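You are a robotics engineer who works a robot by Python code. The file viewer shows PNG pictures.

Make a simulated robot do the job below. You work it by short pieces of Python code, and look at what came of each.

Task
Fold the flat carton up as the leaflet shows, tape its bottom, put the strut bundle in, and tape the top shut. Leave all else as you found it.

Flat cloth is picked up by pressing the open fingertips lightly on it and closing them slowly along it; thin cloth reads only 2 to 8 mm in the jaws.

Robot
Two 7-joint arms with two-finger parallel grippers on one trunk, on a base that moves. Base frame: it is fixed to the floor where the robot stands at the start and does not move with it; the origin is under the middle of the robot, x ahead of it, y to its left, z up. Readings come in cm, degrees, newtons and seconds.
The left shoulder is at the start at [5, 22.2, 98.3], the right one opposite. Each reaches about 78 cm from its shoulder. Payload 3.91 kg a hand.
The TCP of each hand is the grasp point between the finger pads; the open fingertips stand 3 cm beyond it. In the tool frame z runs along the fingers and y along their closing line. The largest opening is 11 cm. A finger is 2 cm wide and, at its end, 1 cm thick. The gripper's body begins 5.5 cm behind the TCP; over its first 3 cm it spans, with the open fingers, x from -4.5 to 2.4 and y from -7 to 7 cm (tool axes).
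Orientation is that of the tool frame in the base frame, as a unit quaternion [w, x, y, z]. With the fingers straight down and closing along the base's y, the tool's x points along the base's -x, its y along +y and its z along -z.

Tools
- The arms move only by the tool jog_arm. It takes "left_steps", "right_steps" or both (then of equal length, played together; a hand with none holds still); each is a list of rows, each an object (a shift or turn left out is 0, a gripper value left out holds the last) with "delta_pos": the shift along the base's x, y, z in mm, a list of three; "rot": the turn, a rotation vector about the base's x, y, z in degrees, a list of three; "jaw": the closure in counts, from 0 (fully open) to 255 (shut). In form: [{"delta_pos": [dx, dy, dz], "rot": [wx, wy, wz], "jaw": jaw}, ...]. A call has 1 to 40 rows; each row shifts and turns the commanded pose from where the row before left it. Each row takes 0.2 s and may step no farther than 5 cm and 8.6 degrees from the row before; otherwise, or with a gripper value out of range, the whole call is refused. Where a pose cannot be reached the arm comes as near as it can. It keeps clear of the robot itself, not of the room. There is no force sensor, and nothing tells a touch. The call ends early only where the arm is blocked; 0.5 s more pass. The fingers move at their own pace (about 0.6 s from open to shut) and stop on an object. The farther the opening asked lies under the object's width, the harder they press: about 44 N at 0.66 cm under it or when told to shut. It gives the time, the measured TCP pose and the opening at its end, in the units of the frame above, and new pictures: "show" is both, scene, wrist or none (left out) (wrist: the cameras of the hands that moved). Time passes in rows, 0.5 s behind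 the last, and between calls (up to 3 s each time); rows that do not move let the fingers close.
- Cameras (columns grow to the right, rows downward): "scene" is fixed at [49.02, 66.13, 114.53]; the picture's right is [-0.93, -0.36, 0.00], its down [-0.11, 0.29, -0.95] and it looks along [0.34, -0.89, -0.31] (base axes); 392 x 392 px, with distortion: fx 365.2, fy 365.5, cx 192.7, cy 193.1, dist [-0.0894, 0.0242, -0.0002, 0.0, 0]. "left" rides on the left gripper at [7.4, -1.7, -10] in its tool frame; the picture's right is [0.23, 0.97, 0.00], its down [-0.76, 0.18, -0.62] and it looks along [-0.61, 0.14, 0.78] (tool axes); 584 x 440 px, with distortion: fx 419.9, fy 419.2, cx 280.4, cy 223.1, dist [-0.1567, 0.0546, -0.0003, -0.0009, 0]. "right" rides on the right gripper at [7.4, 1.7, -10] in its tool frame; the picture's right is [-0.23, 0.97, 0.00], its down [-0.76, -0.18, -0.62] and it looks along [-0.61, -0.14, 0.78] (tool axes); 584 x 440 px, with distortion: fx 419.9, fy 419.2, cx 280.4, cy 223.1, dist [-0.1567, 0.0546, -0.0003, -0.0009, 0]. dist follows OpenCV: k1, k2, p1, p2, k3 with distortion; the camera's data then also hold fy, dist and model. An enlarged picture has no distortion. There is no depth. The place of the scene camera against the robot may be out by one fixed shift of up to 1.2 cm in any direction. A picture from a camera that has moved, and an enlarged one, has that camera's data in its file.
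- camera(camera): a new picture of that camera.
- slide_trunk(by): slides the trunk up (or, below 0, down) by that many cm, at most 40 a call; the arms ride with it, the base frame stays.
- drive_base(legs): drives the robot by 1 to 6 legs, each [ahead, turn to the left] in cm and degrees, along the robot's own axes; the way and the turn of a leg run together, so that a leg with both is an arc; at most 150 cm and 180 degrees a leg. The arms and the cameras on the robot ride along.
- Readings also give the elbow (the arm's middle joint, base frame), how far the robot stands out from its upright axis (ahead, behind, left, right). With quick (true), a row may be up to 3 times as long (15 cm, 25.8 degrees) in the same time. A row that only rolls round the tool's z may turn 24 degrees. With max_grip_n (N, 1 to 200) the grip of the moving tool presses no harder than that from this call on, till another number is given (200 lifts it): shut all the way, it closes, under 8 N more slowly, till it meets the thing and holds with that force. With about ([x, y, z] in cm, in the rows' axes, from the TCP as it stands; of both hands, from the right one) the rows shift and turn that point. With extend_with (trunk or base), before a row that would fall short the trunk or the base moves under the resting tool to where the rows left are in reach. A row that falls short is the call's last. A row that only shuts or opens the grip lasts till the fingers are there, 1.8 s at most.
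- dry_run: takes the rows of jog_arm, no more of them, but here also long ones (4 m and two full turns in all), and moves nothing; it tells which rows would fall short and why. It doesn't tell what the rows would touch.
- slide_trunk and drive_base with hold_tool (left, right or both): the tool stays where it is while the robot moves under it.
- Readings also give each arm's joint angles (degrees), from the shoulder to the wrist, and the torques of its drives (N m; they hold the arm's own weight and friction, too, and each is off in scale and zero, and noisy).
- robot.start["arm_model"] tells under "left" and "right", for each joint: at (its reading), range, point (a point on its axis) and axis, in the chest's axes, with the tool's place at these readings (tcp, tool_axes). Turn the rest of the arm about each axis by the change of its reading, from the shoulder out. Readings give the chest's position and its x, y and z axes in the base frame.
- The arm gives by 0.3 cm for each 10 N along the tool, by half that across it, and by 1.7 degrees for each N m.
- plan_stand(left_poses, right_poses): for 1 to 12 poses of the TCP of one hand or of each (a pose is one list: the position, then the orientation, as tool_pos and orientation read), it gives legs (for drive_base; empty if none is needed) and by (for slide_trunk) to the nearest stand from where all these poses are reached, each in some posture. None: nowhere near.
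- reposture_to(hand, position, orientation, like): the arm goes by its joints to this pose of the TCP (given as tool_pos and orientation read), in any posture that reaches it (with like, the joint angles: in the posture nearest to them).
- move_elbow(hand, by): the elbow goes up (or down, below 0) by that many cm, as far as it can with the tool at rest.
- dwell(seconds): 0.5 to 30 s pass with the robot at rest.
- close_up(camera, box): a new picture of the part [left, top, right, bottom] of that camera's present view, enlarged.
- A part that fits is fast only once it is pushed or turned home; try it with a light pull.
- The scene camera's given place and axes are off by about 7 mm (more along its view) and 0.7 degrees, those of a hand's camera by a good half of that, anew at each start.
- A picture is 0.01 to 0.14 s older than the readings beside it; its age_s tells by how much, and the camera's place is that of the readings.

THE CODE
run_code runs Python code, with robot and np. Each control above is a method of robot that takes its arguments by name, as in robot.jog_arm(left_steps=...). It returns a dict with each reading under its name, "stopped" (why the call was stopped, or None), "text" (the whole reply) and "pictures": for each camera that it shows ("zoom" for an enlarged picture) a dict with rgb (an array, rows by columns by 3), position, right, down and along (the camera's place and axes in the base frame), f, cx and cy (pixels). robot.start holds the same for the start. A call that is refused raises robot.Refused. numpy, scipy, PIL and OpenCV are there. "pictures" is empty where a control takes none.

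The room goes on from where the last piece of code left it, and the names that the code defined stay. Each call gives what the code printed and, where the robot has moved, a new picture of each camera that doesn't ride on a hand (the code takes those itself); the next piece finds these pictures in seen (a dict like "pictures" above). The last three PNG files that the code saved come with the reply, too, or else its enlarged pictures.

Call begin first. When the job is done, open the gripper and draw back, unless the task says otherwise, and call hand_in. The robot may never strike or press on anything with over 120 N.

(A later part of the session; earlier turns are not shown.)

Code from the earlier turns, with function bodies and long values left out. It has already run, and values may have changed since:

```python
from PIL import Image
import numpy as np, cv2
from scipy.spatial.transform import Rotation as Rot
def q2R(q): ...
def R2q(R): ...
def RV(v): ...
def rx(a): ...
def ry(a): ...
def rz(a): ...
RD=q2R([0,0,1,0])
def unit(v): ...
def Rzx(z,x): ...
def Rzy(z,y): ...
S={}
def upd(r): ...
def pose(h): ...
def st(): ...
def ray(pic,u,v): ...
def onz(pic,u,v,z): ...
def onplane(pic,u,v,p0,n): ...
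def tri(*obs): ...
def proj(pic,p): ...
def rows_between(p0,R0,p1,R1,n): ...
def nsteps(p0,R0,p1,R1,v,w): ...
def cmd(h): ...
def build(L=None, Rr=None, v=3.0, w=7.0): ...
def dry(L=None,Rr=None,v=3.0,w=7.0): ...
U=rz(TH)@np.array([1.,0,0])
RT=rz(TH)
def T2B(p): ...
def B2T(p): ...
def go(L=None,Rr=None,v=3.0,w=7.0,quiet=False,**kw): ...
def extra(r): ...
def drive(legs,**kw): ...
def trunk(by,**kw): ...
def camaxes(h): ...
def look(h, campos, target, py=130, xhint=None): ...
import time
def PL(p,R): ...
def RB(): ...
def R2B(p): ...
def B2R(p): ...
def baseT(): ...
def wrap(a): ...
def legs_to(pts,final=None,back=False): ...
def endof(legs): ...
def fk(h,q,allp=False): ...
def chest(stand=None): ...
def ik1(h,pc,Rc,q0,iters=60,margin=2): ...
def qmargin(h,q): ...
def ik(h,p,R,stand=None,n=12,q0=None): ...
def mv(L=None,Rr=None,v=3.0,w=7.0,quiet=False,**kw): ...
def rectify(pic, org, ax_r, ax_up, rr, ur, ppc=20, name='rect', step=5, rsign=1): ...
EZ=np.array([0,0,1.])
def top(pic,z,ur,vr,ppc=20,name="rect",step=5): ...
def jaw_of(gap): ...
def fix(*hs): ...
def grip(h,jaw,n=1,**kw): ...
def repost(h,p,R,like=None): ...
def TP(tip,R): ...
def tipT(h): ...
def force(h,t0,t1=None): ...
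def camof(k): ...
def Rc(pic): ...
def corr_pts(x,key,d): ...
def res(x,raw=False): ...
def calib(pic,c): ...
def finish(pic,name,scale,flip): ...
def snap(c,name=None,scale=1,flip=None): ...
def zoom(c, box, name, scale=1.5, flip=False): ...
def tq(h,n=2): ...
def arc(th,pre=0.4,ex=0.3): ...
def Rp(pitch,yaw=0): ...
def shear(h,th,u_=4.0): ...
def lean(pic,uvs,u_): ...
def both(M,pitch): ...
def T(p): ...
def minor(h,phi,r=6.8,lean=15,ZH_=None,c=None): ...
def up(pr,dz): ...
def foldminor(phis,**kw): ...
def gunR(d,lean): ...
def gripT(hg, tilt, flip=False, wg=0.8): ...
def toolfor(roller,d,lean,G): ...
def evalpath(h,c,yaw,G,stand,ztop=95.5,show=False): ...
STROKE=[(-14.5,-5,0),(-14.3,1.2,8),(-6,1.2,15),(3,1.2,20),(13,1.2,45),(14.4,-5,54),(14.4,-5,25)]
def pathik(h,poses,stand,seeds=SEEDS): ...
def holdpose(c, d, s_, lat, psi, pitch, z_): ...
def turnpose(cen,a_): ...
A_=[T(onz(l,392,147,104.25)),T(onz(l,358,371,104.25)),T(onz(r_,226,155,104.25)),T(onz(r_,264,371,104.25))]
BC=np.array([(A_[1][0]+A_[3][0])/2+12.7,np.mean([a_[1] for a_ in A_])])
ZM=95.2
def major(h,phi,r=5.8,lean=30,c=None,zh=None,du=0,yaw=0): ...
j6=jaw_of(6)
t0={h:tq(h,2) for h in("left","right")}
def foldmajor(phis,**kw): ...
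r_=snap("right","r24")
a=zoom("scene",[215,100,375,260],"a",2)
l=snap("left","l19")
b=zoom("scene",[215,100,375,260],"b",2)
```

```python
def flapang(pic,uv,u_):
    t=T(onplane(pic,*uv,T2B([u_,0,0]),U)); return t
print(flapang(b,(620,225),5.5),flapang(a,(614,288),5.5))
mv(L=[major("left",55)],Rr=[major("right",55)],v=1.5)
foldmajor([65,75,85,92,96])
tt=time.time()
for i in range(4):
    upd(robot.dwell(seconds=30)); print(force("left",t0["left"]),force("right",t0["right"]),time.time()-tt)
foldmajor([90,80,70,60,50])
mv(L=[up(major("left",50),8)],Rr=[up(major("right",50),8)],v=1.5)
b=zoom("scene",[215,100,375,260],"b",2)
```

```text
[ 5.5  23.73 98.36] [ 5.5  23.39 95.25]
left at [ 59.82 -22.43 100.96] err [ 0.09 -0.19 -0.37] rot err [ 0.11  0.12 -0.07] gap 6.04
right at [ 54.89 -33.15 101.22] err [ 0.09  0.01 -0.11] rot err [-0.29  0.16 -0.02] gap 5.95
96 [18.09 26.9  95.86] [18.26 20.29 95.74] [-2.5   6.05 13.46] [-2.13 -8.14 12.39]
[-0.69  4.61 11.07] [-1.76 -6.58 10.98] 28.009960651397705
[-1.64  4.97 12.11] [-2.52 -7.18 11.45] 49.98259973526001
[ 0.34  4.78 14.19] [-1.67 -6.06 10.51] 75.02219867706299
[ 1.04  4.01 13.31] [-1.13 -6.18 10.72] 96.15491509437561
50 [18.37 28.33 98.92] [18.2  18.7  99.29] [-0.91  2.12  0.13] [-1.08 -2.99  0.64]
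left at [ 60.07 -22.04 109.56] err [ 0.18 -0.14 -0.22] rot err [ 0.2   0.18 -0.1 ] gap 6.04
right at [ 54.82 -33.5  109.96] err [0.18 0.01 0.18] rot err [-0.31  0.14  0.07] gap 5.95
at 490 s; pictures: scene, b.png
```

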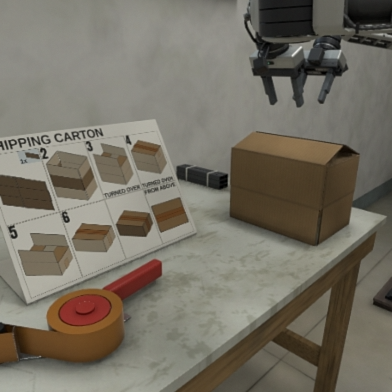

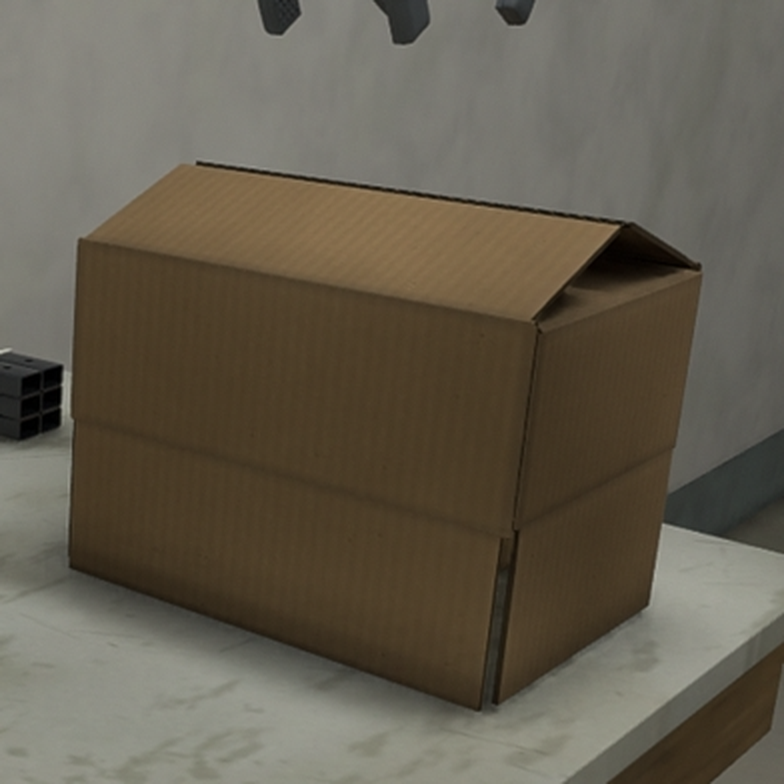

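```python
mv(L=[(R2B([38,22,122]),RB()@ry(-15)@RD,0)],Rr=[(R2B([38,-22,122]),RB()@ry(-15)@RD,0)])
drive(legs_to([(-36,82)],0))
trunk(-8)
pr=(T2B([17,73,110]),RT@rz(90)@ry(5)@RD)
mv(Rr=[pr])
r_=snap("right","r25")
mv(L=[(T2B([0,104,110]),RT@rz(-40)@ry(0)@RD)])
l=snap("left","l20")
st()
```

```text
left at [ 56.23   1.13 121.71] err [ 0.3  -0.11 -0.29] rot err [ 0.03 -0.06 -0.02] gap 10.99
right at [ 38.1  -38.77 122.17] err [0.21 0.12 0.17] rot err [ 0.01 -0.17 -0.02] gap 11.03
base 31.77 47.61 -22.2 table [-36.05  81.71] 2.1000000000000014 stopped None 
chest [31.52, 47.88, 114.66] stopped None 
right at [ 76.52  17.68 109.91] err [-0.01 -0.16 -0.09] rot err [0.37 0.02 0.37] gap 11.03
left at [ 73.84  52.99 109.97] err [ 0.04 -0.1  -0.03] rot err [ 0.16  0.04 -0.03] gap 10.99
left p [ 73.84  52.99 109.97] x [-0.43  0.9   0.  ] y [0.9  0.43 0.  ] z [-0.  0. -1.] gap 10.99 
   q [105.7, 53.1, -80.2, 114.1, 108.3, -106.2, 22.2] el [70.03, 80.62, 120.24]
right p [ 76.53  17.65 109.91] x [-0.41 -0.91  0.08] y [-0.91  0.41  0.  ] z [-0.03 -0.07 -1.  ] gap 11.03 
   q [104.7, 17.1, -86.7, 64.2, 96.4, -106.4, -40.1] el [51.19, 8.52, 122.37]
t 510.6 base [31.77, 47.61, -22.1] chest [31.47, 47.84, 114.71] stopped None
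at 511 s; pictures: scene, r25.png, l20.png
```

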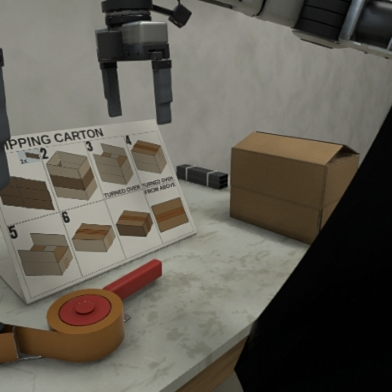

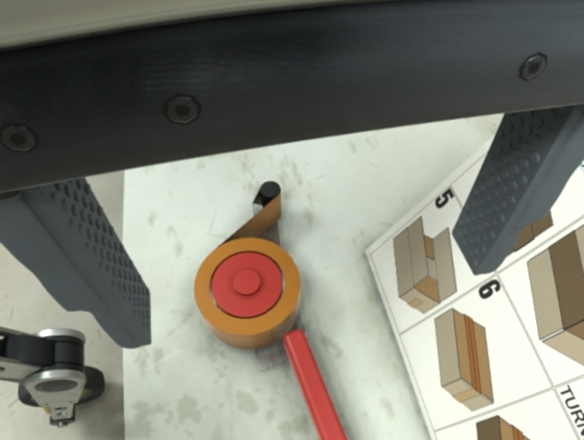

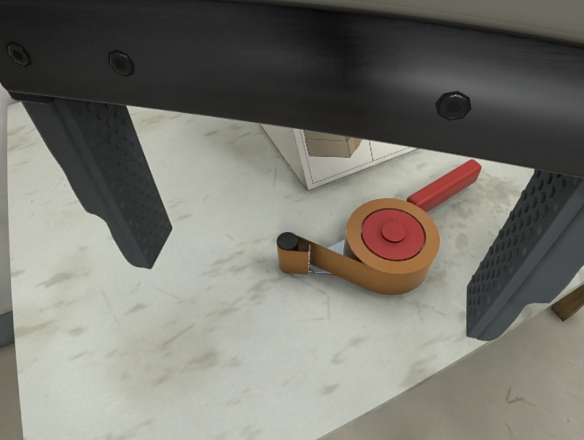

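```python
ga=zoom("right",[170,165,380,440],"ga",1.6,flip=True)
gb=zoom("left",[265,150,495,310],"gb",1.6,flip=True)
```

```text
at 511 s; pictures: ga.png, gb.png
```

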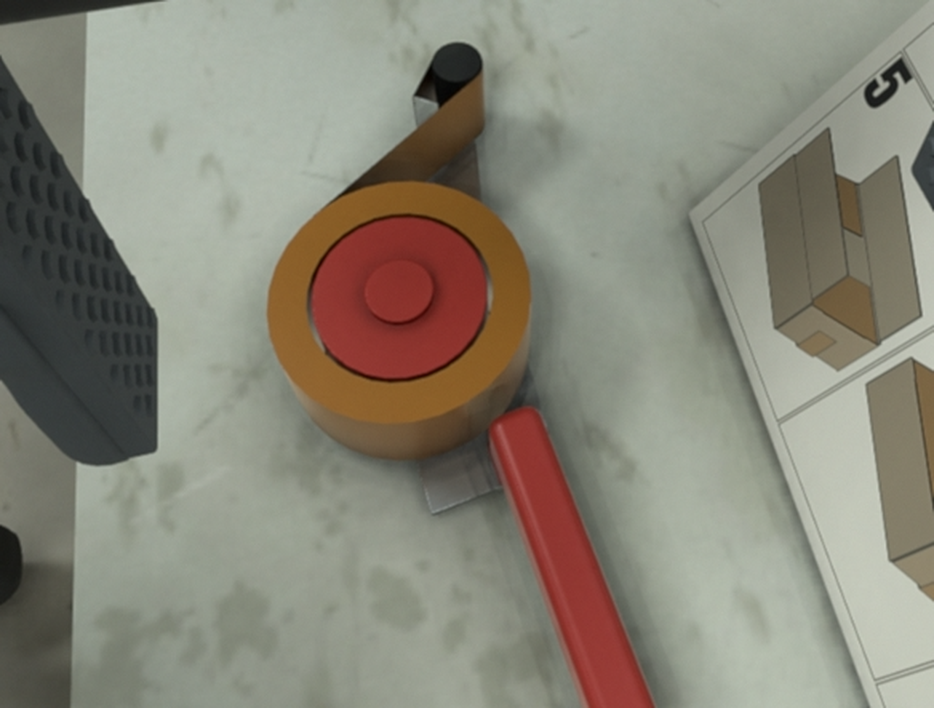

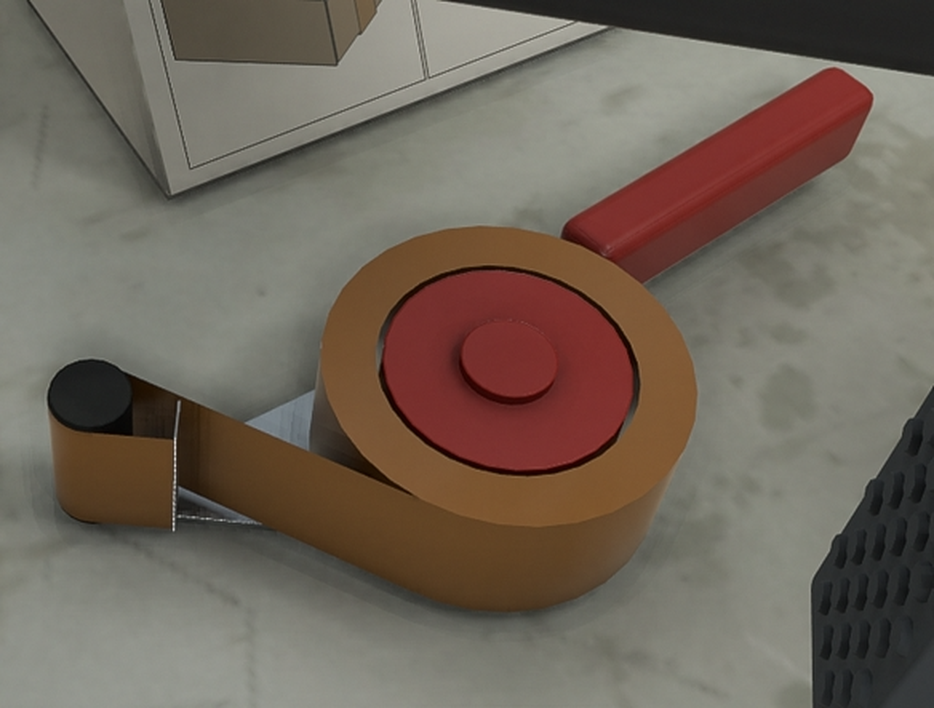

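```python
GP={}
for nm,x,y in [("roller",(457,62),(90,394)),("hub",(399,291),(509,358)),("tooth",(414,96),(175,438)),("bladeback",(438,103),(178,402)),("hstart",(514,418),(587,238)),("leaf",(690,213),(170,196))]:
    p,e=tri((ga,*x),(gb,*y)); GP[nm]=T(p); print(nm,T(p),e)
print("tooth bottom",T(onplane(gb,174,531,T2B(GP["tooth"]),unit(np.array(gb["along"])*[1,1,0]))))
zt=80.1
hl=[T(onz(ga,*uv,zt-0.2)) for uv in [(490,432),(588,707),(540,420),(655,707)]]; print(hl)
print("handle end",T(onz(gb,836,69,zt-0.1)),T(onz(gb,871,96,zt-0.1)))
print("plate corner",T(onz(ga,432,514,76.2)))
print("roller r",np.linalg.norm(onz(gb,49,394,GP["roller"][2])-onz(gb,131,394,GP["roller"][2]))/2, np.linalg.norm(onz(ga,433,62,GP["roller"][2])-onz(ga,481,62,GP["roller"][2]))/2)
```

```text
roller [18.66 96.81 81.43] [0.03, 0.03]
hub [14.22 85.54 81.62] [0.05, 0.05]
tooth [16.33 95.32 81.32] [0.08, 0.08]
bladeback [17.36 94.68 81.34] [0.06, 0.06]
hstart [17.8  79.84 80.24] [0.05, 0.05]
leaf [28.57 89.17 76.36] [0.06, 0.06]
tooth bottom [16.3  95.27 76.17]
[array([16.82, 79.64, 79.9 ]), array([18.25, 69.61, 79.9 ]), array([18.85, 79.68, 79.9 ]), array([20.49, 69.1 , 79.9 ])]
handle end [20.34 67.31 80.  ] [18.76 67.16 80.  ]
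plate corner [13.99 78.   76.2 ]
roller r 1.1712692767221962 1.1382795262982663
at 511 s; pictures: none, as the robot has not moved
```

```python
hh=unit([0.148,-0.989,0]); ff=np.array([-hh[1],hh[0],0])
Rgun0=RT@np.c_[hh,ff,EZ]; pgun0=T2B([18.66,96.81,78.77])
Gp,GR=np.array([20.0,-3.36,0.93]),gripT(20,25)[1]
pgr,Rgr=pgun0+Rgun0@Gp,Rgun0@GR
print(T(pgr),RT.T@Rgr)
mv(L=[(T2B([0,108,112]),RT@rz(-20)@RD)],Rr=[(pgr-Rgr[:,2]*16+[0,0,4],Rgr,jaw_of(5))])
trunk(-6)
mv(Rr=[(pgr-Rgr[:,2]*6,Rgr)],v=2)
fix("right")
r_=snap("right","r26")
print(proj(r_,[pgr+Rgr[:,2]*k for k in (-3,0,3)]))
st()
```

```text
[18.3  76.53 79.7 ] [[ 0.13 -0.99 -0.06]
 [-0.9  -0.15  0.42]
 [-0.42  0.   -0.91]]
left at [ 75.39  56.74 111.88] err [-0.05  0.01 -0.12] rot err [0.   0.   0.36] gap 10.99
right at [77.66 13.84 97.94] err [ 0.33 -0.18 -0.26] rot err [ 0.17 -0.06 -0.21] gap 5.06
chest [31.42, 47.8, 108.58] stopped None 
right at [78.29 18.03 85.11] err [-0.19 -0.05 -0.03] rot err [ 0.08  0.02 -0.11] gap 5.06
right at [78.55 18.28 84.99] err [ 0.07  0.2  -0.15] rot err [-0.46  0.    0.3 ] gap 5.06
[[310.09 289.58]
 [308.73 325.62]
 [307.72 352.14]]
left p [ 75.37  56.61 105.78] x [-0.72  0.7   0.  ] y [ 0.7   0.72 -0.  ] z [-0.  0. -1.] gap 10.99 
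   q [110.2, 58.4, -82.1, 111.8, 110.0, -108.8, 35.5] el [68.66, 82.77, 114.72]
right p [78.55 18.28 84.99] x [-0.24 -0.88 -0.42] y [-0.96  0.27 -0.  ] z [ 0.11  0.4  -0.91] gap 5.06 
   q [78.4, 27.1, -81.7, 66.4, 100.6, -75.7, -61.0] el [48.34, 4.3, 103.16]
t 515.4 base [31.77, 47.61, -22.1] chest [31.44, 47.8, 108.58] stopped None
at 515 s; pictures: scene, r26.png
```

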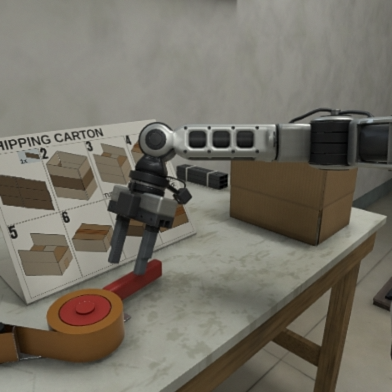

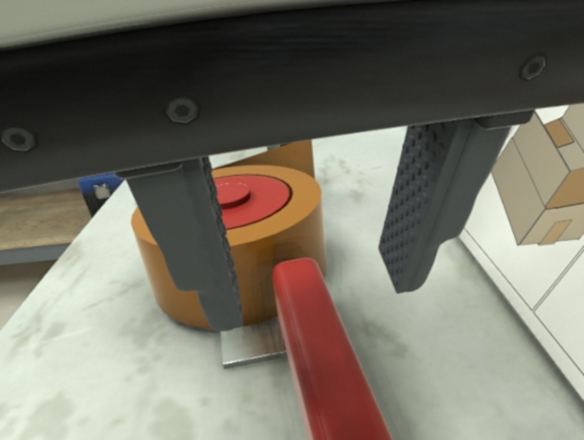

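```python
pgr2=pgr+RT@ff*0.15
mv(Rr=[(pgr2-Rgr[:,2]*2,Rgr)],v=1); fix("right")
mv(Rr=[(pgr2,Rgr)],v=0.7)
grip("right",255)
mv(L=[(T2B([0,104,106]),RT@rz(-40)@ry(0)@RD)])
l=snap("left","l21"); r_=snap("right","r27")
GRASP1=pose("right")
```

```text
right at [79.36 19.57 81.46] err [ 0.28 -0.1  -0.05] rot err [-0.46 -0.17  0.33] gap 5.06
right at [79.05 19.91 81.33] err [-0.03  0.24 -0.18] rot err [-0.01 -0.02 -0.29] gap 5.06
right at [79.26 20.8  79.57] err [-0.05  0.32 -0.13] rot err [-0.01 -0.02 -0.29] gap 5.06
right gap 2.19 pos [18.27 76.81 79.57] None 
left at [ 73.8   53.29 106.2 ] err [0.  0.2 0.2] rot err [ 0.19 -0.12 -0.38] gap 10.99
at 521 s; pictures: scene, l21.png, r27.png
```

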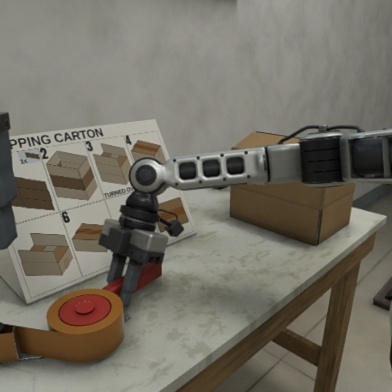

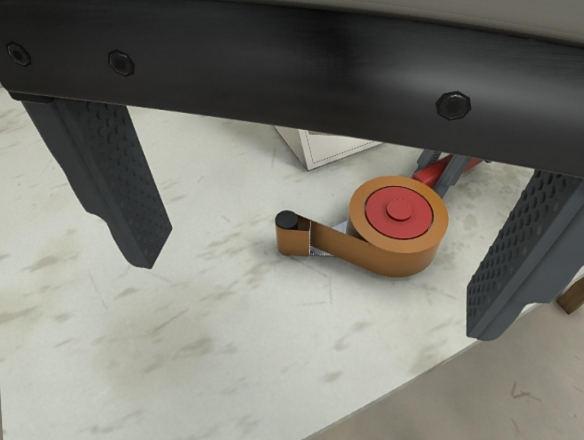

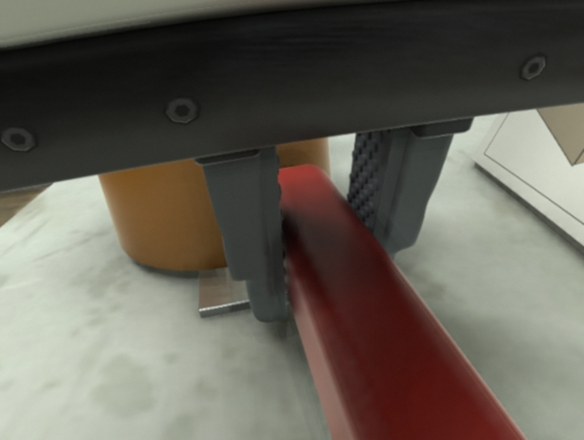

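```python
gb=zoom("left",[265,130,495,290],"gb",1.6,flip=True)
print(proj(gb,[T2B(GP[k]) for k in ("roller","hub","tooth")]))
im=gb["rgb"].copy()
for k in ("roller","hub","tooth"):
    x,y=proj(gb,T2B(GP[k]))[0]; cv2.drawMarker(im,(int(x),int(y)),(0,255,0),cv2.MARKER_CROSS,12,1)
Image.fromarray(im).save("gb.png")
```

```text
[[ 89.9  392.2 ]
 [535.76 353.23]
 [179.58 436.41]]
at 521 s; pictures: gb.png
```

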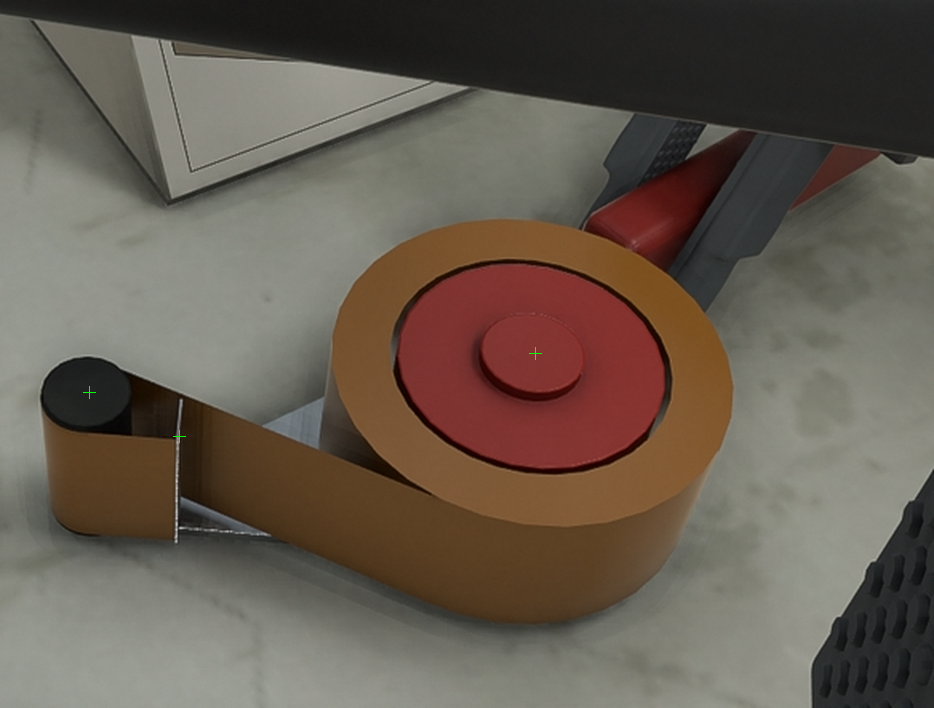

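```python
p,R=GRASP1
pg0=pgun0+RT@np.array([0.03,0.05,0])
GG=(Rgun0.T@(p-pg0),Rgun0.T@R); print(GG)
def gunpose(h="right",pr=None):
    p,R=pr if pr is not None else pose(h); Rg_=R@GG[1].T; return p-Rg_@GG[0],Rg_
mv(Rr=[(pgr2+[0,0,3],Rgr)],v=0.8)
r_=snap("right","r28")
mv(Rr=[(pgr2+[0,0,12],Rgr),(T2B([8,62,103]),Rgr)],v=2)
trunk(12)
mv(L=[(R2B([35,38,120]),RB()@rz(10)@ry(-15)@RD)])
drive(legs_to([(-52,27,True)],0))
st()
```

```text
(array([19.75, -3.4 ,  0.8 ]), array([[ 0.9 , -0.  , -0.43],
       [-0.  , -1.  ,  0.  ],
       [-0.43,  0.  , -0.9 ]]))
right at [79.24 20.82 82.6 ] err [-0.07  0.34 -0.1 ] rot err [ 0.34  0.08 -0.18] gap 2.19
right at [ 64.01  11.55 102.98] err [ 0.2   0.04 -0.02] rot err [ 0.32  0.06 -0.09] gap 2.19
chest [31.54, 47.85, 120.53] stopped None 
left at [ 78.14  69.45 120.1 ] err [-0.36 -0.2   0.1 ] rot err [-0.09 -0.24  0.28] gap 10.99
base -4.88 4.94 -22.6 table [-51.89  27.74] 1.6999999999999993 stopped None 
left p [ 42.05  26.27 119.99] x [-0.94  0.21 -0.26] y [0.22 0.98 0.  ] z [ 0.25 -0.05 -0.97] gap 10.99 
   q [116.3, 82.0, -80.1, 116.3, 99.0, -110.0, 45.2] el [24.06, 48.04, 123.47]
right p [ 27.08 -31.73 114.85] x [-0.26 -0.87 -0.43] y [-0.96  0.28  0.  ] z [ 0.12  0.41 -0.9 ] gap 2.19 
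   q [94.3, 56.3, -73.9, 96.6, 115.3, -93.9, -50.4] el [-1.15, -46.07, 122.3]
t 539.0 base [-4.88, 4.94, -22.6] chest [-4.99, 5.04, 120.49] stopped None
at 539 s; pictures: scene, r28.png
```

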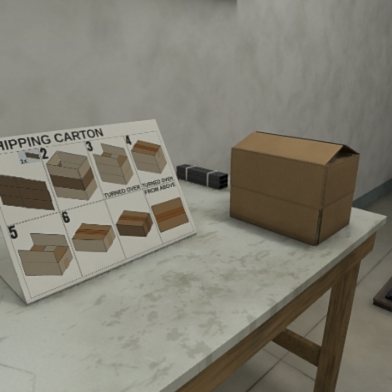

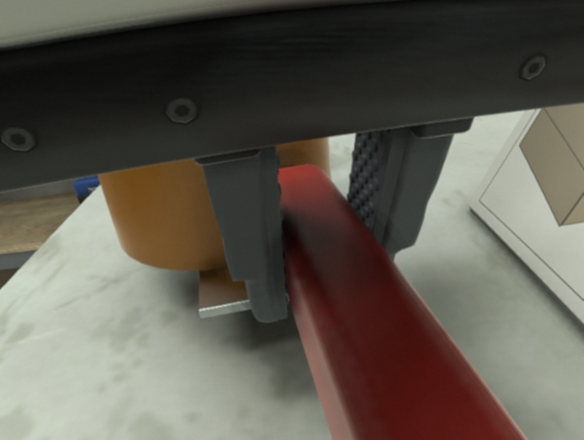

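```python
DD=-U
def gunto(roller,lean,d=None):
    return toolfor(roller,DD if d is None else d,lean,GG)
Rt=gunto([0,0,0],0)[1]; p0,R0=pose("right")
rem=Rot.from_matrix(Rt@(R0@rz(-180)).T).as_rotvec(); print(np.degrees(rem))
pm=R2B([46,-10,120])
wps=[(pm,R0)]+[(pm,Rot.from_rotvec(rem*k/180).as_matrix()@R0@rz(-k)) for k in range(30,181,30)]
for p,R in wps:
    g0,Rg_=gunpose(pr=(p,R)); print(B2R(g0),B2R(g0+Rg_@[30,-3.4,0]))
mv(Rr=wps,v=2.5,w=6)
st()
r_=snap("right","r28")
```

```text
[ 37.09 -13.78  -7.7 ]
[ 47.2  10.  119.2] [ 47.13 -20.19 119.2 ]
[ 38.52   8.57 121.1 ] [ 51.58 -18.54 118.73]
[ 31.6    3.95 119.98] [ 54.7  -15.49 119.95]
[ 28.18  -1.85 115.74] [ 55.68 -12.19 122.69]
[ 29.17  -6.74 109.59] [ 54.26  -9.73 126.12]
[ 34.41  -9.26 103.65] [ 50.76  -8.74 129.03]
[ 42.63  -9.1  100.25] [ 46.03  -9.2  130.25]
DRY: right hand would fall short: row 31, 32, 33, 34, 35, 36 (row 31: joint 7 at its end (1 is at the shoulder); short by 0.1 cm and 6.0 degrees; another posture of the arm reaches the last pose; with extend_with the robot looks for a place from which the rows are in reach)
Traceback (most recent call last):
  File "code95", line 11, in <module>
    mv(Rr=wps,v=2.5,w=6)
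    ~~^^^^^^^^^^^^^^^^^^
  File "code21", line 11, in mv
    print("DRY:",r["text"]); raise RuntimeError("dry run failed")
                             ^^^^^^^^^^^^^^^^^^^^^^^^^^^^^^^^^^^^
RuntimeError: dry run failed
at 539 s; pictures: scene
```

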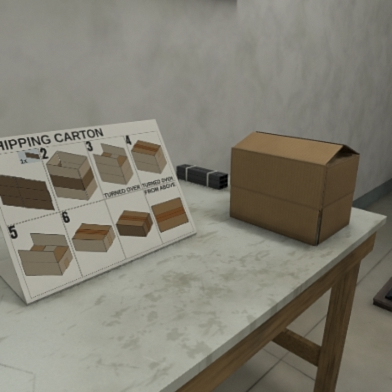

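```python
ZTOP=95.4; cB=T2B([18.2,23.5,0])
PS=[gunto(cB+DD*s_+EZ*(ZTOP+z_),ln) for s_,z_,ln in STROKE]
for seed in ([80,30,-65,70,120,-70,120],[80,30,-65,70,-60,70,-60]):
  for nm,ps,stand in (("A",PS[:4],(-25,27,0,116)),("B",PS[3:],(-50,27,0,116))):
    b=pathik("right",ps,stand,[seed]); print(nm,b[0])
    for x in b[1]: print("    ",x[0],x[1])
pm=R2B([52,-6,118])
print(ik("right",pm,Rt,n=1,q0=[80,30,-65,70,-60,70,-60]))
```

```text
A (4, 18)
     [ 83.  17. -62.  42. 126. -77. 110.] [  9.  -2. 113.]
     [ 86.  25. -61.  60. 124. -71. 117.] [  8.  -6. 115.]
     [ 80.  43. -60.  99. 120. -56. 130.] [  3. -14. 113.]
     [ 79.  57. -60. 126. 112. -45. 144.] [ -2. -19. 114.]
B (4, 15)
     [ 85.  21. -58.  52. 121. -70. 102.] [-17.  -4. 115.]
     [ 70.  53. -60. 119. 101. -36. 117.] [-27. -18. 110.]
     [ 56.  59. -66. 129.  84. -21. 112.] [-30. -20. 107.]
     [ 72.  45. -64. 102. 115. -46. 116.] [-24. -15. 110.]
A (4, 18)
     [ 83.  17. -62.  42. -54.  77. -70.] [  9.  -2. 113.]
     [ 86.  25. -61.  60. -56.  71. -63.] [  8.  -6. 115.]
     [ 80.  43. -60.  99. -60.  56. -50.] [  3. -14. 113.]
     [ 79.  57. -60. 126. -68.  45. -36.] [ -2. -19. 114.]
B (4, 15)
     [ 85.  21. -58.  52. -59.  70. -78.] [-17.  -4. 115.]
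     [ 70.  53. -60. 119. -79.  36. -63.] [-27. -18. 110.]
     [ 56.  59. -66. 129. -96.  21. -68.] [-30. -20. 107.]
     [ 72.  45. -64. 102. -65.  46. -64.] [-24. -15. 110.]
[(49.05167038012989, array([ 78.55,  37.25, -60.64,  81.33, -54.66,  65.95, -50.61]), array([  7.17, -42.16, 116.53]))]
at 539 s; pictures: none, as the robot has not moved
```

```python
mv(Rr=[(R2B([48,-18,120]),R0)],v=2.5)
repost("right",pm,Rt,[78,40,-64,81,-55,66,-50])
r_=snap("right","r29")
st()
```

```text
right at [ 32.61 -30.   120.08] err [0.09 0.12 0.08] rot err [-0.09  0.07  0.1 ] gap 2.19
Traceback (most recent call last):
  File "code97", line 3, in <module>
    repost("right",pm,Rt,[78,40,-64,81,-55,66,-50])
    ~~~~~~^^^^^^^^^^^^^^^^^^^^^^^^^^^^^^^^^^^^^^^^^
  File "code36", line 4, in repost
    r=upd(robot.reposture_to(hand=h,position=[float(x) for x in p],orientation=R2q(R),**kw)); LAST["r"]=r
          ~~~~~~~~~~~~~~~~~~^^^^^^^^^^^^^^^^^^^^^^^^^^^^^^^^^^^^^^^^^^^^^^^^^^^^^^^^^^^^^^^
Refused: it found no way there; nothing moved
at 540 s; pictures: scene
```

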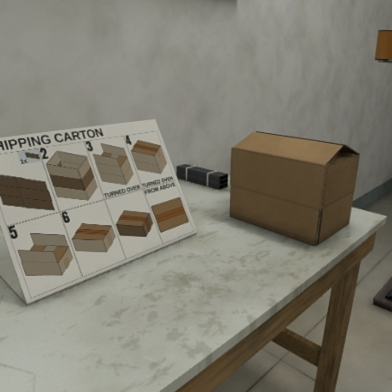

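```python
def fkB(h,q):
    c,Rc_=chest(); p,R=fk(h,q); return c+Rc_@p,Rc_@R
q0=np.array(S["right_joint angles"]); print(q0)
def qpath(qs,step=12):
    out=[]
    for a,b in zip(qs[:-1],qs[1:]):
        a=np.array(a,float);b=np.array(b,float); n=int(np.ceil(np.abs(b-a).max()/step))
        out+=[a+(b-a)*(i+1)/n for i in range(n)]
    return out
qa=q0.copy(); qa[:4]=[85,55,-70,90]
def qq(a,b,c): return np.r_[qa[:4],a,b,c]
QS=[q0,qq(100,-55,-50),qq(30,-30,-50),qq(-10,-20,-50),qq(-10,20,-50),qq(-55,45,-50),[78,40,-64,81,-55,66,-50]]
for q in qpath(QS,30):
    p,R=fkB("right",q); g0,Rg_=gunpose(pr=(p,R))
    print(q.round(),B2R(p).round(),"roller",B2R(g0).round(),"hend",B2R(g0+Rg_@[30,-3.4,0]).round())
```

```text
[ 99.9  42.6 -72.8  80.4 114.8 -99.7 -50. ]
[ 92.  49. -71.  85. 107. -77. -50.] [ 53. -18. 117.] roller [ 58.   1. 120.] hend [ 53. -28. 114.]
[ 85.  55. -70.  90. 100. -55. -50.] [ 58. -21. 116.] roller [ 64.  -3. 123.] hend [ 56. -30. 112.]
[ 85.  55. -70.  90.  77. -47. -50.] [ 62. -25. 118.] roller [ 69.  -6. 123.] hend [ 61. -35. 116.]
[ 85.  55. -70.  90.  53. -38. -50.] [ 65. -28. 122.] roller [ 71.  -9. 124.] hend [ 64. -38. 122.]
[ 85.  55. -70.  90.  30. -30. -50.] [ 66. -29. 127.] roller [ 72. -10. 126.] hend [ 64. -38. 129.]
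[ 85.  55. -70.  90.  10. -25. -50.] [ 66. -29. 130.] roller [ 73. -11. 125.] hend [ 63. -37. 135.]
[ 85.  55. -70.  90. -10. -20. -50.] [ 65. -28. 133.] roller [ 74. -12. 125.] hend [ 61. -35. 139.]
[ 85.  55. -70.  90. -10.   0. -50.] [ 63. -21. 132.] roller [ 66.  -4. 123.] hend [ 61. -29. 139.]
[ 85.  55. -70.  90. -10.  20. -50.] [ 58. -17. 131.] roller [ 56.  -0. 120.] hend [ 59. -24. 139.]
[ 85.  55. -70.  90. -32.  32. -50.] [ 56. -15. 127.] roller [ 56.  -5. 110.] hend [ 56. -18. 136.]
[ 85.  55. -70.  90. -55.  45. -50.] [ 56. -16. 121.] roller [ 57. -14. 101.] hend [ 54. -15. 131.]
[ 78.  40. -64.  81. -55.  66. -50.] [ 53.  -8. 115.] roller [48. -8. 95.] hend [ 53.  -7. 125.]
at 540 s; pictures: none, as the robot has not moved
```

```python
wps=[fkB("right",q) for q in qpath(QS[:-1],10)]+[(R2B([52,-8,122]),Rt)]
k=len(wps)//2
mv(Rr=wps[:k],v=3,w=8); print(S["right_joint angles"])
mv(Rr=wps[k:],v=3,w=8)
r_=snap("right","r29")
st()
```

```text
right at [ 45.05 -47.   128.41] err [-0.12  0.1  -0.2 ] rot err [-0.17  0.26  0.06] gap 2.19
[83.2, 55.1, -68.6, 90.9, 19.3, -28.0, -50.3]
right at [ 39.89 -22.41 122.03] err [-0.16  0.02  0.03] rot err [-0.09 -0.37  0.05] gap 2.19
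left p [ 42.02  26.18 120.2 ] x [-0.94  0.21 -0.26] y [0.22 0.98 0.  ] z [ 0.25 -0.05 -0.97] gap 10.99 
   q [115.2, 82.6, -80.0, 117.1, 98.5, -109.1, 45.2] el [24.08, 48.53, 123.87]
right p [ 39.89 -22.41 122.03] x [0.17 0.39 0.91] y [ 0.91 -0.41  0.  ] z [ 0.37  0.82 -0.42] gap 2.19 
   q [101.2, 42.6, -90.3, 79.9, -29.0, 59.7, -62.3] el [4.58, -43.45, 125.73]
t 551.3 base [-4.88, 4.94, -22.6] chest [-5.05, 5.08, 121.24] stopped None
at 551 s; pictures: scene, r29.png
```

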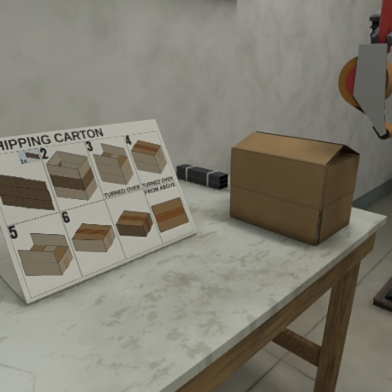

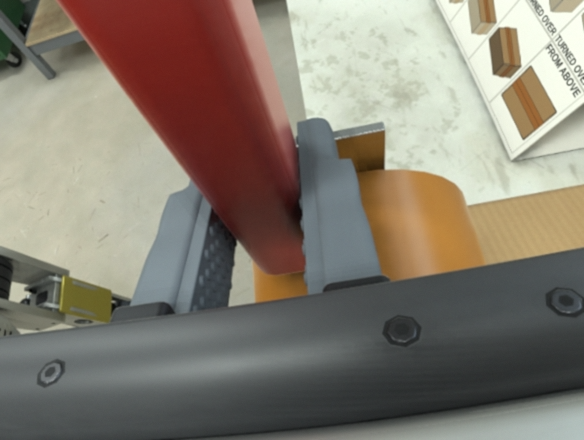

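```python
mv(Rr=[(R2B([52,-8,126]),Rt)])
u_,v_,h_=baseT()
drive(legs_to([(-25,27)],0))
mv(Rr=[gunto(T2B([37,23.5,104]),0)])
mv(L=[(T2B([19,52,116]),RT@rz(-70)@ry(-12)@RD)])
l=snap("left","l22")
st()
```

```text
right at [ 39.74 -22.26 126.08] err [-0.31  0.17  0.08] rot err [-0.09 -0.07  0.03] gap 2.19
base 19.72 -7.38 -24.5 table [-24.4   26.64] -0.1999999999999993 stopped None 
DRY: right hand would fall short: row 5 (row 5: the arm is stretched; short by 2.6 cm and 0.0 degrees; no clear posture reaches the last pose from here; it does with the base 10.0 cm ahead and 0.0 to the left; it does with the tool turned by [15.0, -17.0, -19.0] degrees about the base axes; with extend_with the robot looks for a place from which the rows are in reach)
Traceback (most recent call last):
  File "code100", line 5, in <module>
    mv(Rr=[gunto(T2B([37,23.5,104]),0)])
    ~~^^^^^^^^^^^^^^^^^^^^^^^^^^^^^^^^^^
  File "code21", line 11, in mv
    print("DRY:",r["text"]); raise RuntimeError("dry run failed")
                             ^^^^^^^^^^^^^^^^^^^^^^^^^^^^^^^^^^^^
RuntimeError: dry run failed
at 555 s; pictures: scene
```

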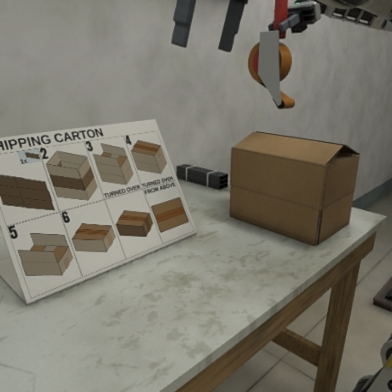

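```python
mv(Rr=[gunto(T2B([33,23.5,102]),3)])
mv(L=[(T2B([17,52,114]),RT@rz(-70)@ry(-12)@RD)])
l=snap("left","l22")
a=zoom("scene",[190,60,370,260],"a",2)
st()
```

```text
right at [ 72.53 -35.83 122.03] err [-0.04 -0.27  0.13] rot err [ 0.08  0.27 -0.16] gap 2.19
left at [ 68.14  -1.29 113.97] err [ 0.25  0.01 -0.03] rot err [ 0.22  0.25 -0.21] gap 10.99
left p [ 68.14  -1.29 113.97] x [ 0.08  0.98 -0.2 ] y [ 1.   -0.08 -0.  ] z [-0.02 -0.2  -0.98] gap 10.99 
   q [99.2, 62.6, -79.9, 107.7, 104.8, -95.2, -22.3] el [57.72, 28.07, 124.54]
right p [ 72.4  -35.76 121.96] x [0.14 0.4  0.9 ] y [ 0.91 -0.42  0.04] z [ 0.4   0.81 -0.43] gap 2.19 
   q [98.6, 22.9, -88.9, 48.1, -28.0, 69.9, -72.5] el [36.2, -49.62, 125.58]
t 559.7 base [19.74, -7.39, -24.5] chest [19.62, -7.03, 121.44] stopped None
at 560 s; pictures: scene, l22.png, a.png
```

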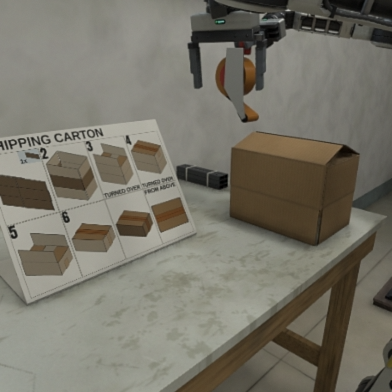

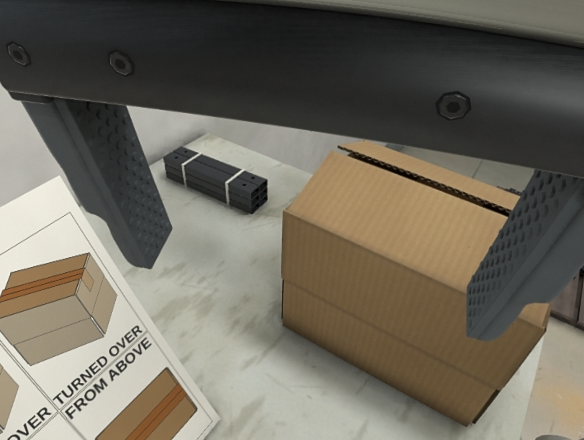

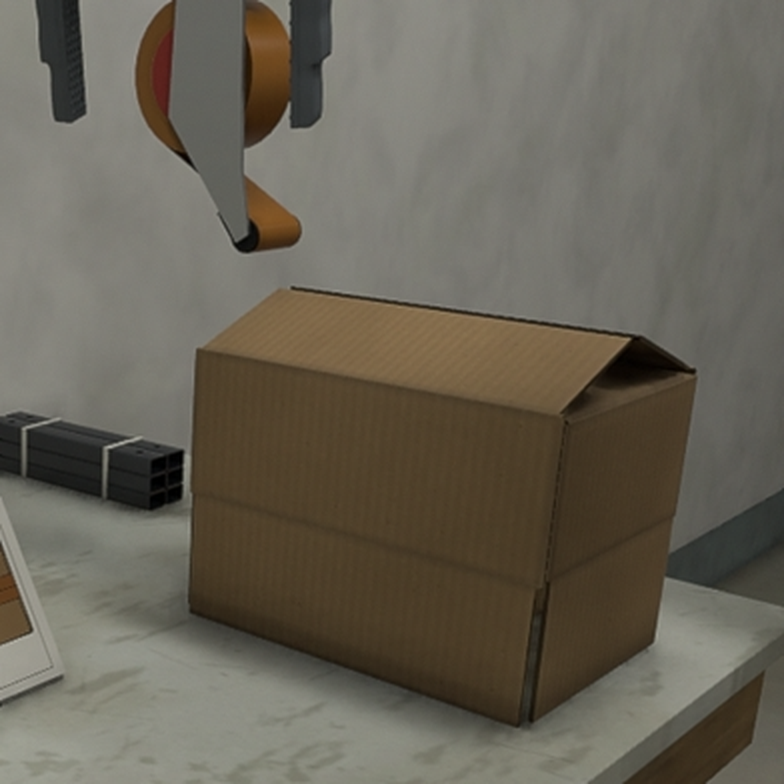

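```python
mv(L=[(T2B([14,52,112]),RT@rz(-88)@ry(-33)@RD)])
l=snap("left","l23",1.5)
a=zoom("scene",[190,60,370,260],"a",2)
def boxpts(c,yaw,ztop,zbot=76):
    out=[]
    for su,sv in ((1,1),(1,-1),(-1,-1),(-1,1)):
        o=rz(yaw)@np.array([su*13.25,sv*9.25,0]); out.append((T2B([c[0]+o[0],c[1]+o[1],ztop]),T2B([c[0]+o[0],c[1]+o[1],zbot])))
    return out
def overlay(pic,name,segs=(),pts=()):
    im=np.ascontiguousarray(pic["rgb"].copy())
    for p1,p2 in segs:
        uv=proj(pic,[p1+(p2-p1)*t for t in np.linspace(0,1,8)])
        cv2.polylines(im,[np.round(uv*8).astype(np.int32)],False,(0,255,255),1,cv2.LINE_AA,3)
    for p_ in pts:
        x,y=proj(pic,p_)[0]; cv2.drawMarker(im,(int(round(x)),int(round(y))),(0,255,0),cv2.MARKER_CROSS,10,1)
    Image.fromarray(im).save(name+".png")
def gunsegs():
    g0,Rg_=gunpose(); sg=[]
    for w_ in (-2.66,2.66):
        c_=[g0+Rg_@[1.17*np.cos(t),1.17*np.sin(t),w_] for t in np.linspace(0,2*np.pi,13)]
        sg+=list(zip(c_[:-1],c_[1:]))
    sg.append((g0+Rg_@[1.13,-2.52,-2.6],g0+Rg_@[1.13,-2.52,2.6]))
    return sg
def boxsegs(c,yaw,ztop):
    B=boxpts(c,yaw,ztop); return [(B[i][0],B[(i+1)%4][0]) for i in range(4)]+[B[0],B[2],B[3]]
overlay(l,"l23",gunsegs()+boxsegs((18.2,23.55),0.5,95.3)); overlay(a,"a",gunsegs()+boxsegs((18.2,23.55),0.5,95.3))
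```

```text
left at [ 65.1   -0.18 112.12] err [-0.06 -0.11  0.12] rot err [-0.04 -0.17 -0.1 ] gap 10.99
at 561 s; pictures: scene, l23.png, a.png
```

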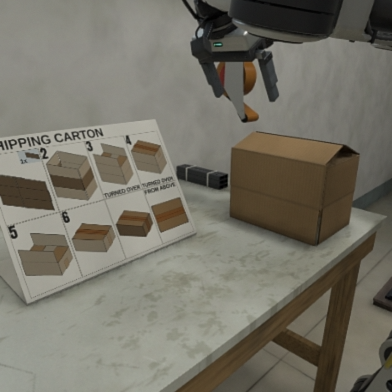

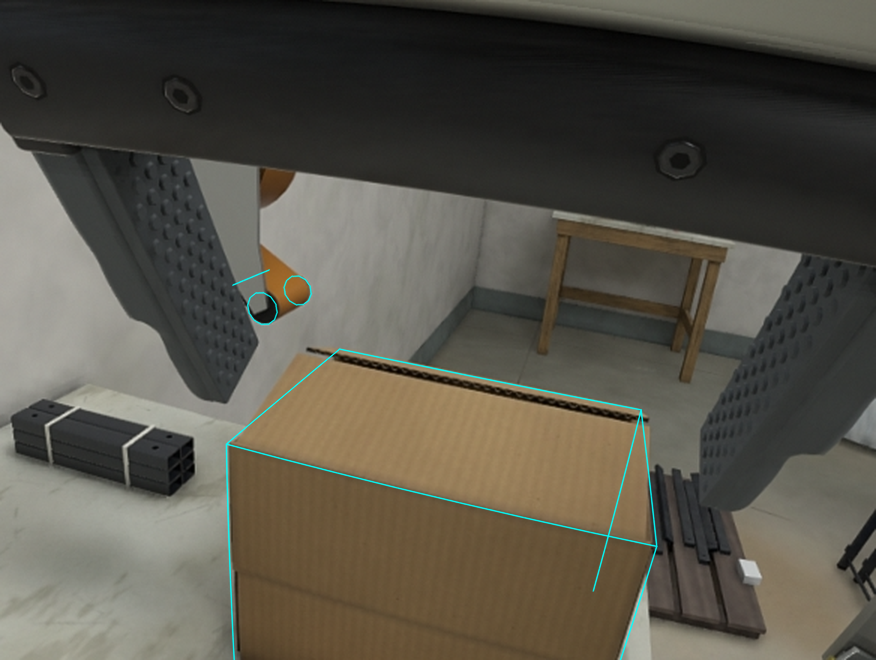

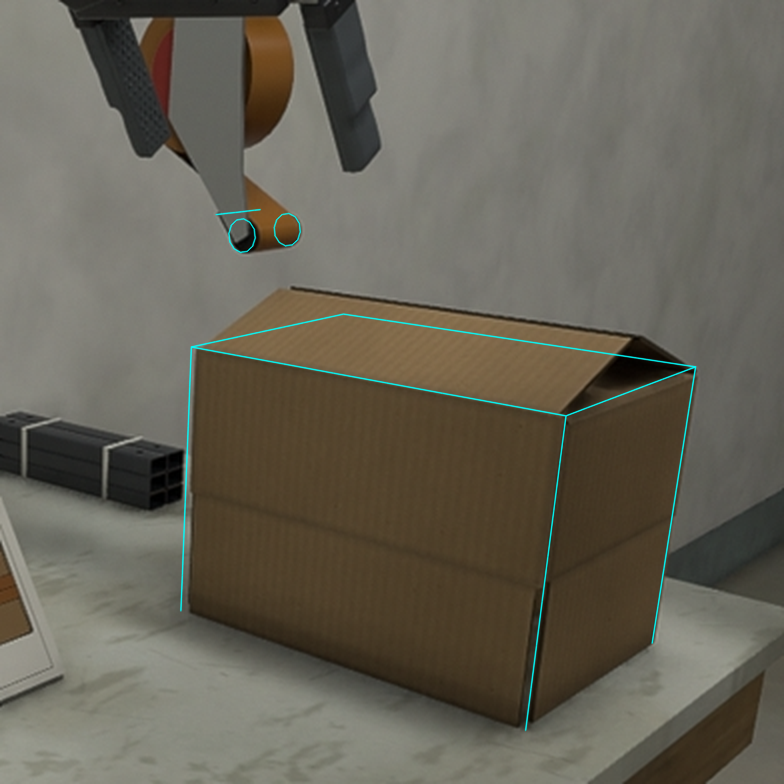

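```python
BOX=dict(c=np.array([18.15,23.55]),yaw=0.5,ztop=95.4)
def boxframe():
    d=RT@rz(180+BOX["yaw"])@np.array([1.,0,0]); return T2B([*BOX["c"],0]),d
def hold(s_,lat,psi,pitch,dz):
    c,d=boxframe(); return holdpose(c,d,s_,lat,psi,pitch,BOX["ztop"]+np.cos(np.radians(pitch))*0.95+dz)
def roll(s_,dz,lean,lat=0):
    c,d=boxframe(); return gunto(c+d*s_+EZ*(BOX["ztop"]+dz)-np.cross(EZ,d)*lat,lean,d)
def rollerSZ():
    c,d=boxframe(); g0,Rg_=gunpose(); x=g0-c
    return np.array([x@d,x[2]-BOX["ztop"],-x@np.cross(EZ,d),np.degrees(np.arcsin(Rg_[:,0]@d))])
j55=jaw_of(5.5)
mv(L=[(T2B([8,40,112]),RT@rz(-50)@ry(-30)@RD,j55),hold(8.5,0,30,60,6)+(j55,)])
fix("left")
mv(L=[hold(8.5,0,30,60,3)],v=1)
t0["left"]=tq("left",3)
l=snap("left","l24")
for dz in (1.5,0.5,0,-0.3,-0.6,-0.9):
    go(L=[hold(8.5,0,30,60,dz)],v=0.5,quiet=True); Fl=force("left",t0["left"]); print(dz,tipT("left"),Fl)
    if Fl[2]>17: break
l=snap("left","l25")
a=zoom("scene",[190,60,370,260],"a",2)
```

```text
left at [ 48.74 -22.99 104.76] err [0.17 0.07 0.29] rot err [ 0.08 -0.04  0.16] gap 5.48
left at [ 48.34 -23.18 104.34] err [-0.23 -0.12 -0.13] rot err [ 0.08 -0.04  0.16] gap 5.48
left at [ 48.51 -23.28 101.32] err [-0.06 -0.22 -0.15] rot err [ 0.08 -0.04  0.16] gap 5.48
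1.5 [ 9.62 23.37 97.25] [-0.15  2.17  3.52]
0.5 [ 9.69 23.25 96.3 ] [1.42 0.53 5.65]
0 [ 9.53 23.45 95.82] [-0.24  2.75  8.83]
-0.3 [ 9.52 23.46 95.8 ] [ 2.05 -1.32 11.17]
-0.6 [ 9.53 23.45 95.79] [ 1.38 -1.   16.68]
-0.9 [ 9.52 23.43 95.79] [ 0.48 -2.34 23.69]
at 570 s; pictures: scene, l24.png, l25.png, a.png
```

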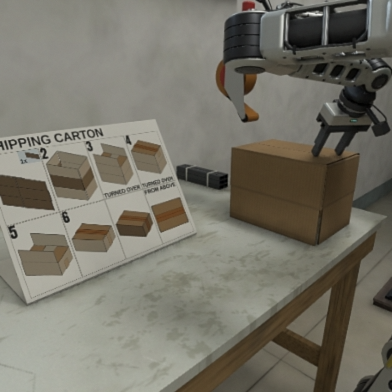

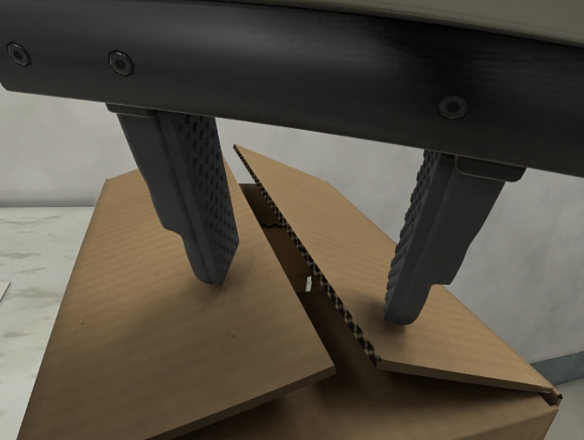

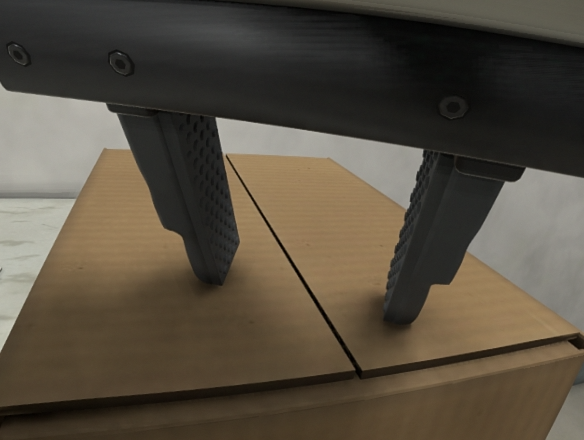

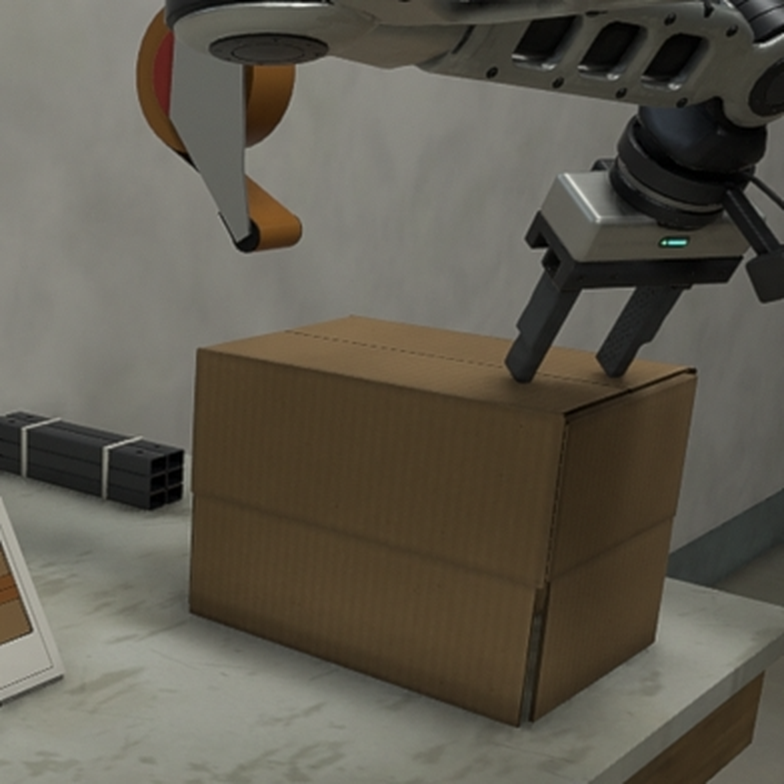

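```python
print(T(onz(l,227,155,95.33)),T(onz(l,360,377,95.2)),T(onz(l,105,149,95.33)),T(onz(l,330,158,95.33)))
go(L=[hold(8.5,0,30,60,-0.72)],quiet=True)
BOX["ztop"]=95.33
mv(Rr=[roll(-15.9,5,4),roll(-15.9,-4.7,4)],v=1.2)
fix("right")
print(rollerSZ(),S["right_joint angles"])
t0["right"]=tq("right",4)
for s_ in (-15.2,-14.8,-14.5,-14.2,-13.9,-13.6):
    go(Rr=[roll(s_,-4.7,4)],v=0.3,quiet=True); Fr=force("right",t0["right"],tq("right",2)); print(s_,rollerSZ(),Fr,force("left",t0["left"]))
    if Fr[0]>5: break
r_=snap("right","r30")
```

```text
[29.62 22.98 95.33] [ 5.09 22.98 95.2 ] [30.27 32.13 95.33] [30.2  14.02 95.33]
right at [ 73.37 -35.76 110.68] err [ 0.07 -0.09  0.11] rot err [-0.14  0.22 -0.49] gap 2.19
right at [ 73.32 -35.74 110.45] err [ 0.02 -0.07 -0.12] rot err [ 0.15 -0.17  0.2 ] gap 2.19
[-15.98  -4.82   0.01   4.09] [86.4, 21.5, -87.8, 45.9, -29.7, 66.2, -84.4]
-15.2 [-15.24  -4.7    0.1    4.14] [0.05 0.34 0.59] [-0.3   0.04 21.41]
-14.8 [-14.81  -4.62   0.02   4.01] [0.33 0.2  0.33] [ 0.31 -0.85 19.72]
-14.5 [-14.53  -4.71   0.03   4.14] [0.21 0.18 0.68] [ 0.44 -1.28 20.67]
-14.2 [-14.51  -4.73  -0.06   4.66] [ 1.81 -0.46  1.31] [ 0.7  -0.27 20.08]
-13.9 [-14.46  -4.72   0.13   5.36] [3.67 0.63 1.69] [ 1.24 -2.38 19.12]
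-13.6 [-14.42  -4.68  -0.08   5.96] [ 4.2  -1.27  2.6 ] [ 1.17 -0.79 19.76]
at 583 s; pictures: scene, r30.png
```

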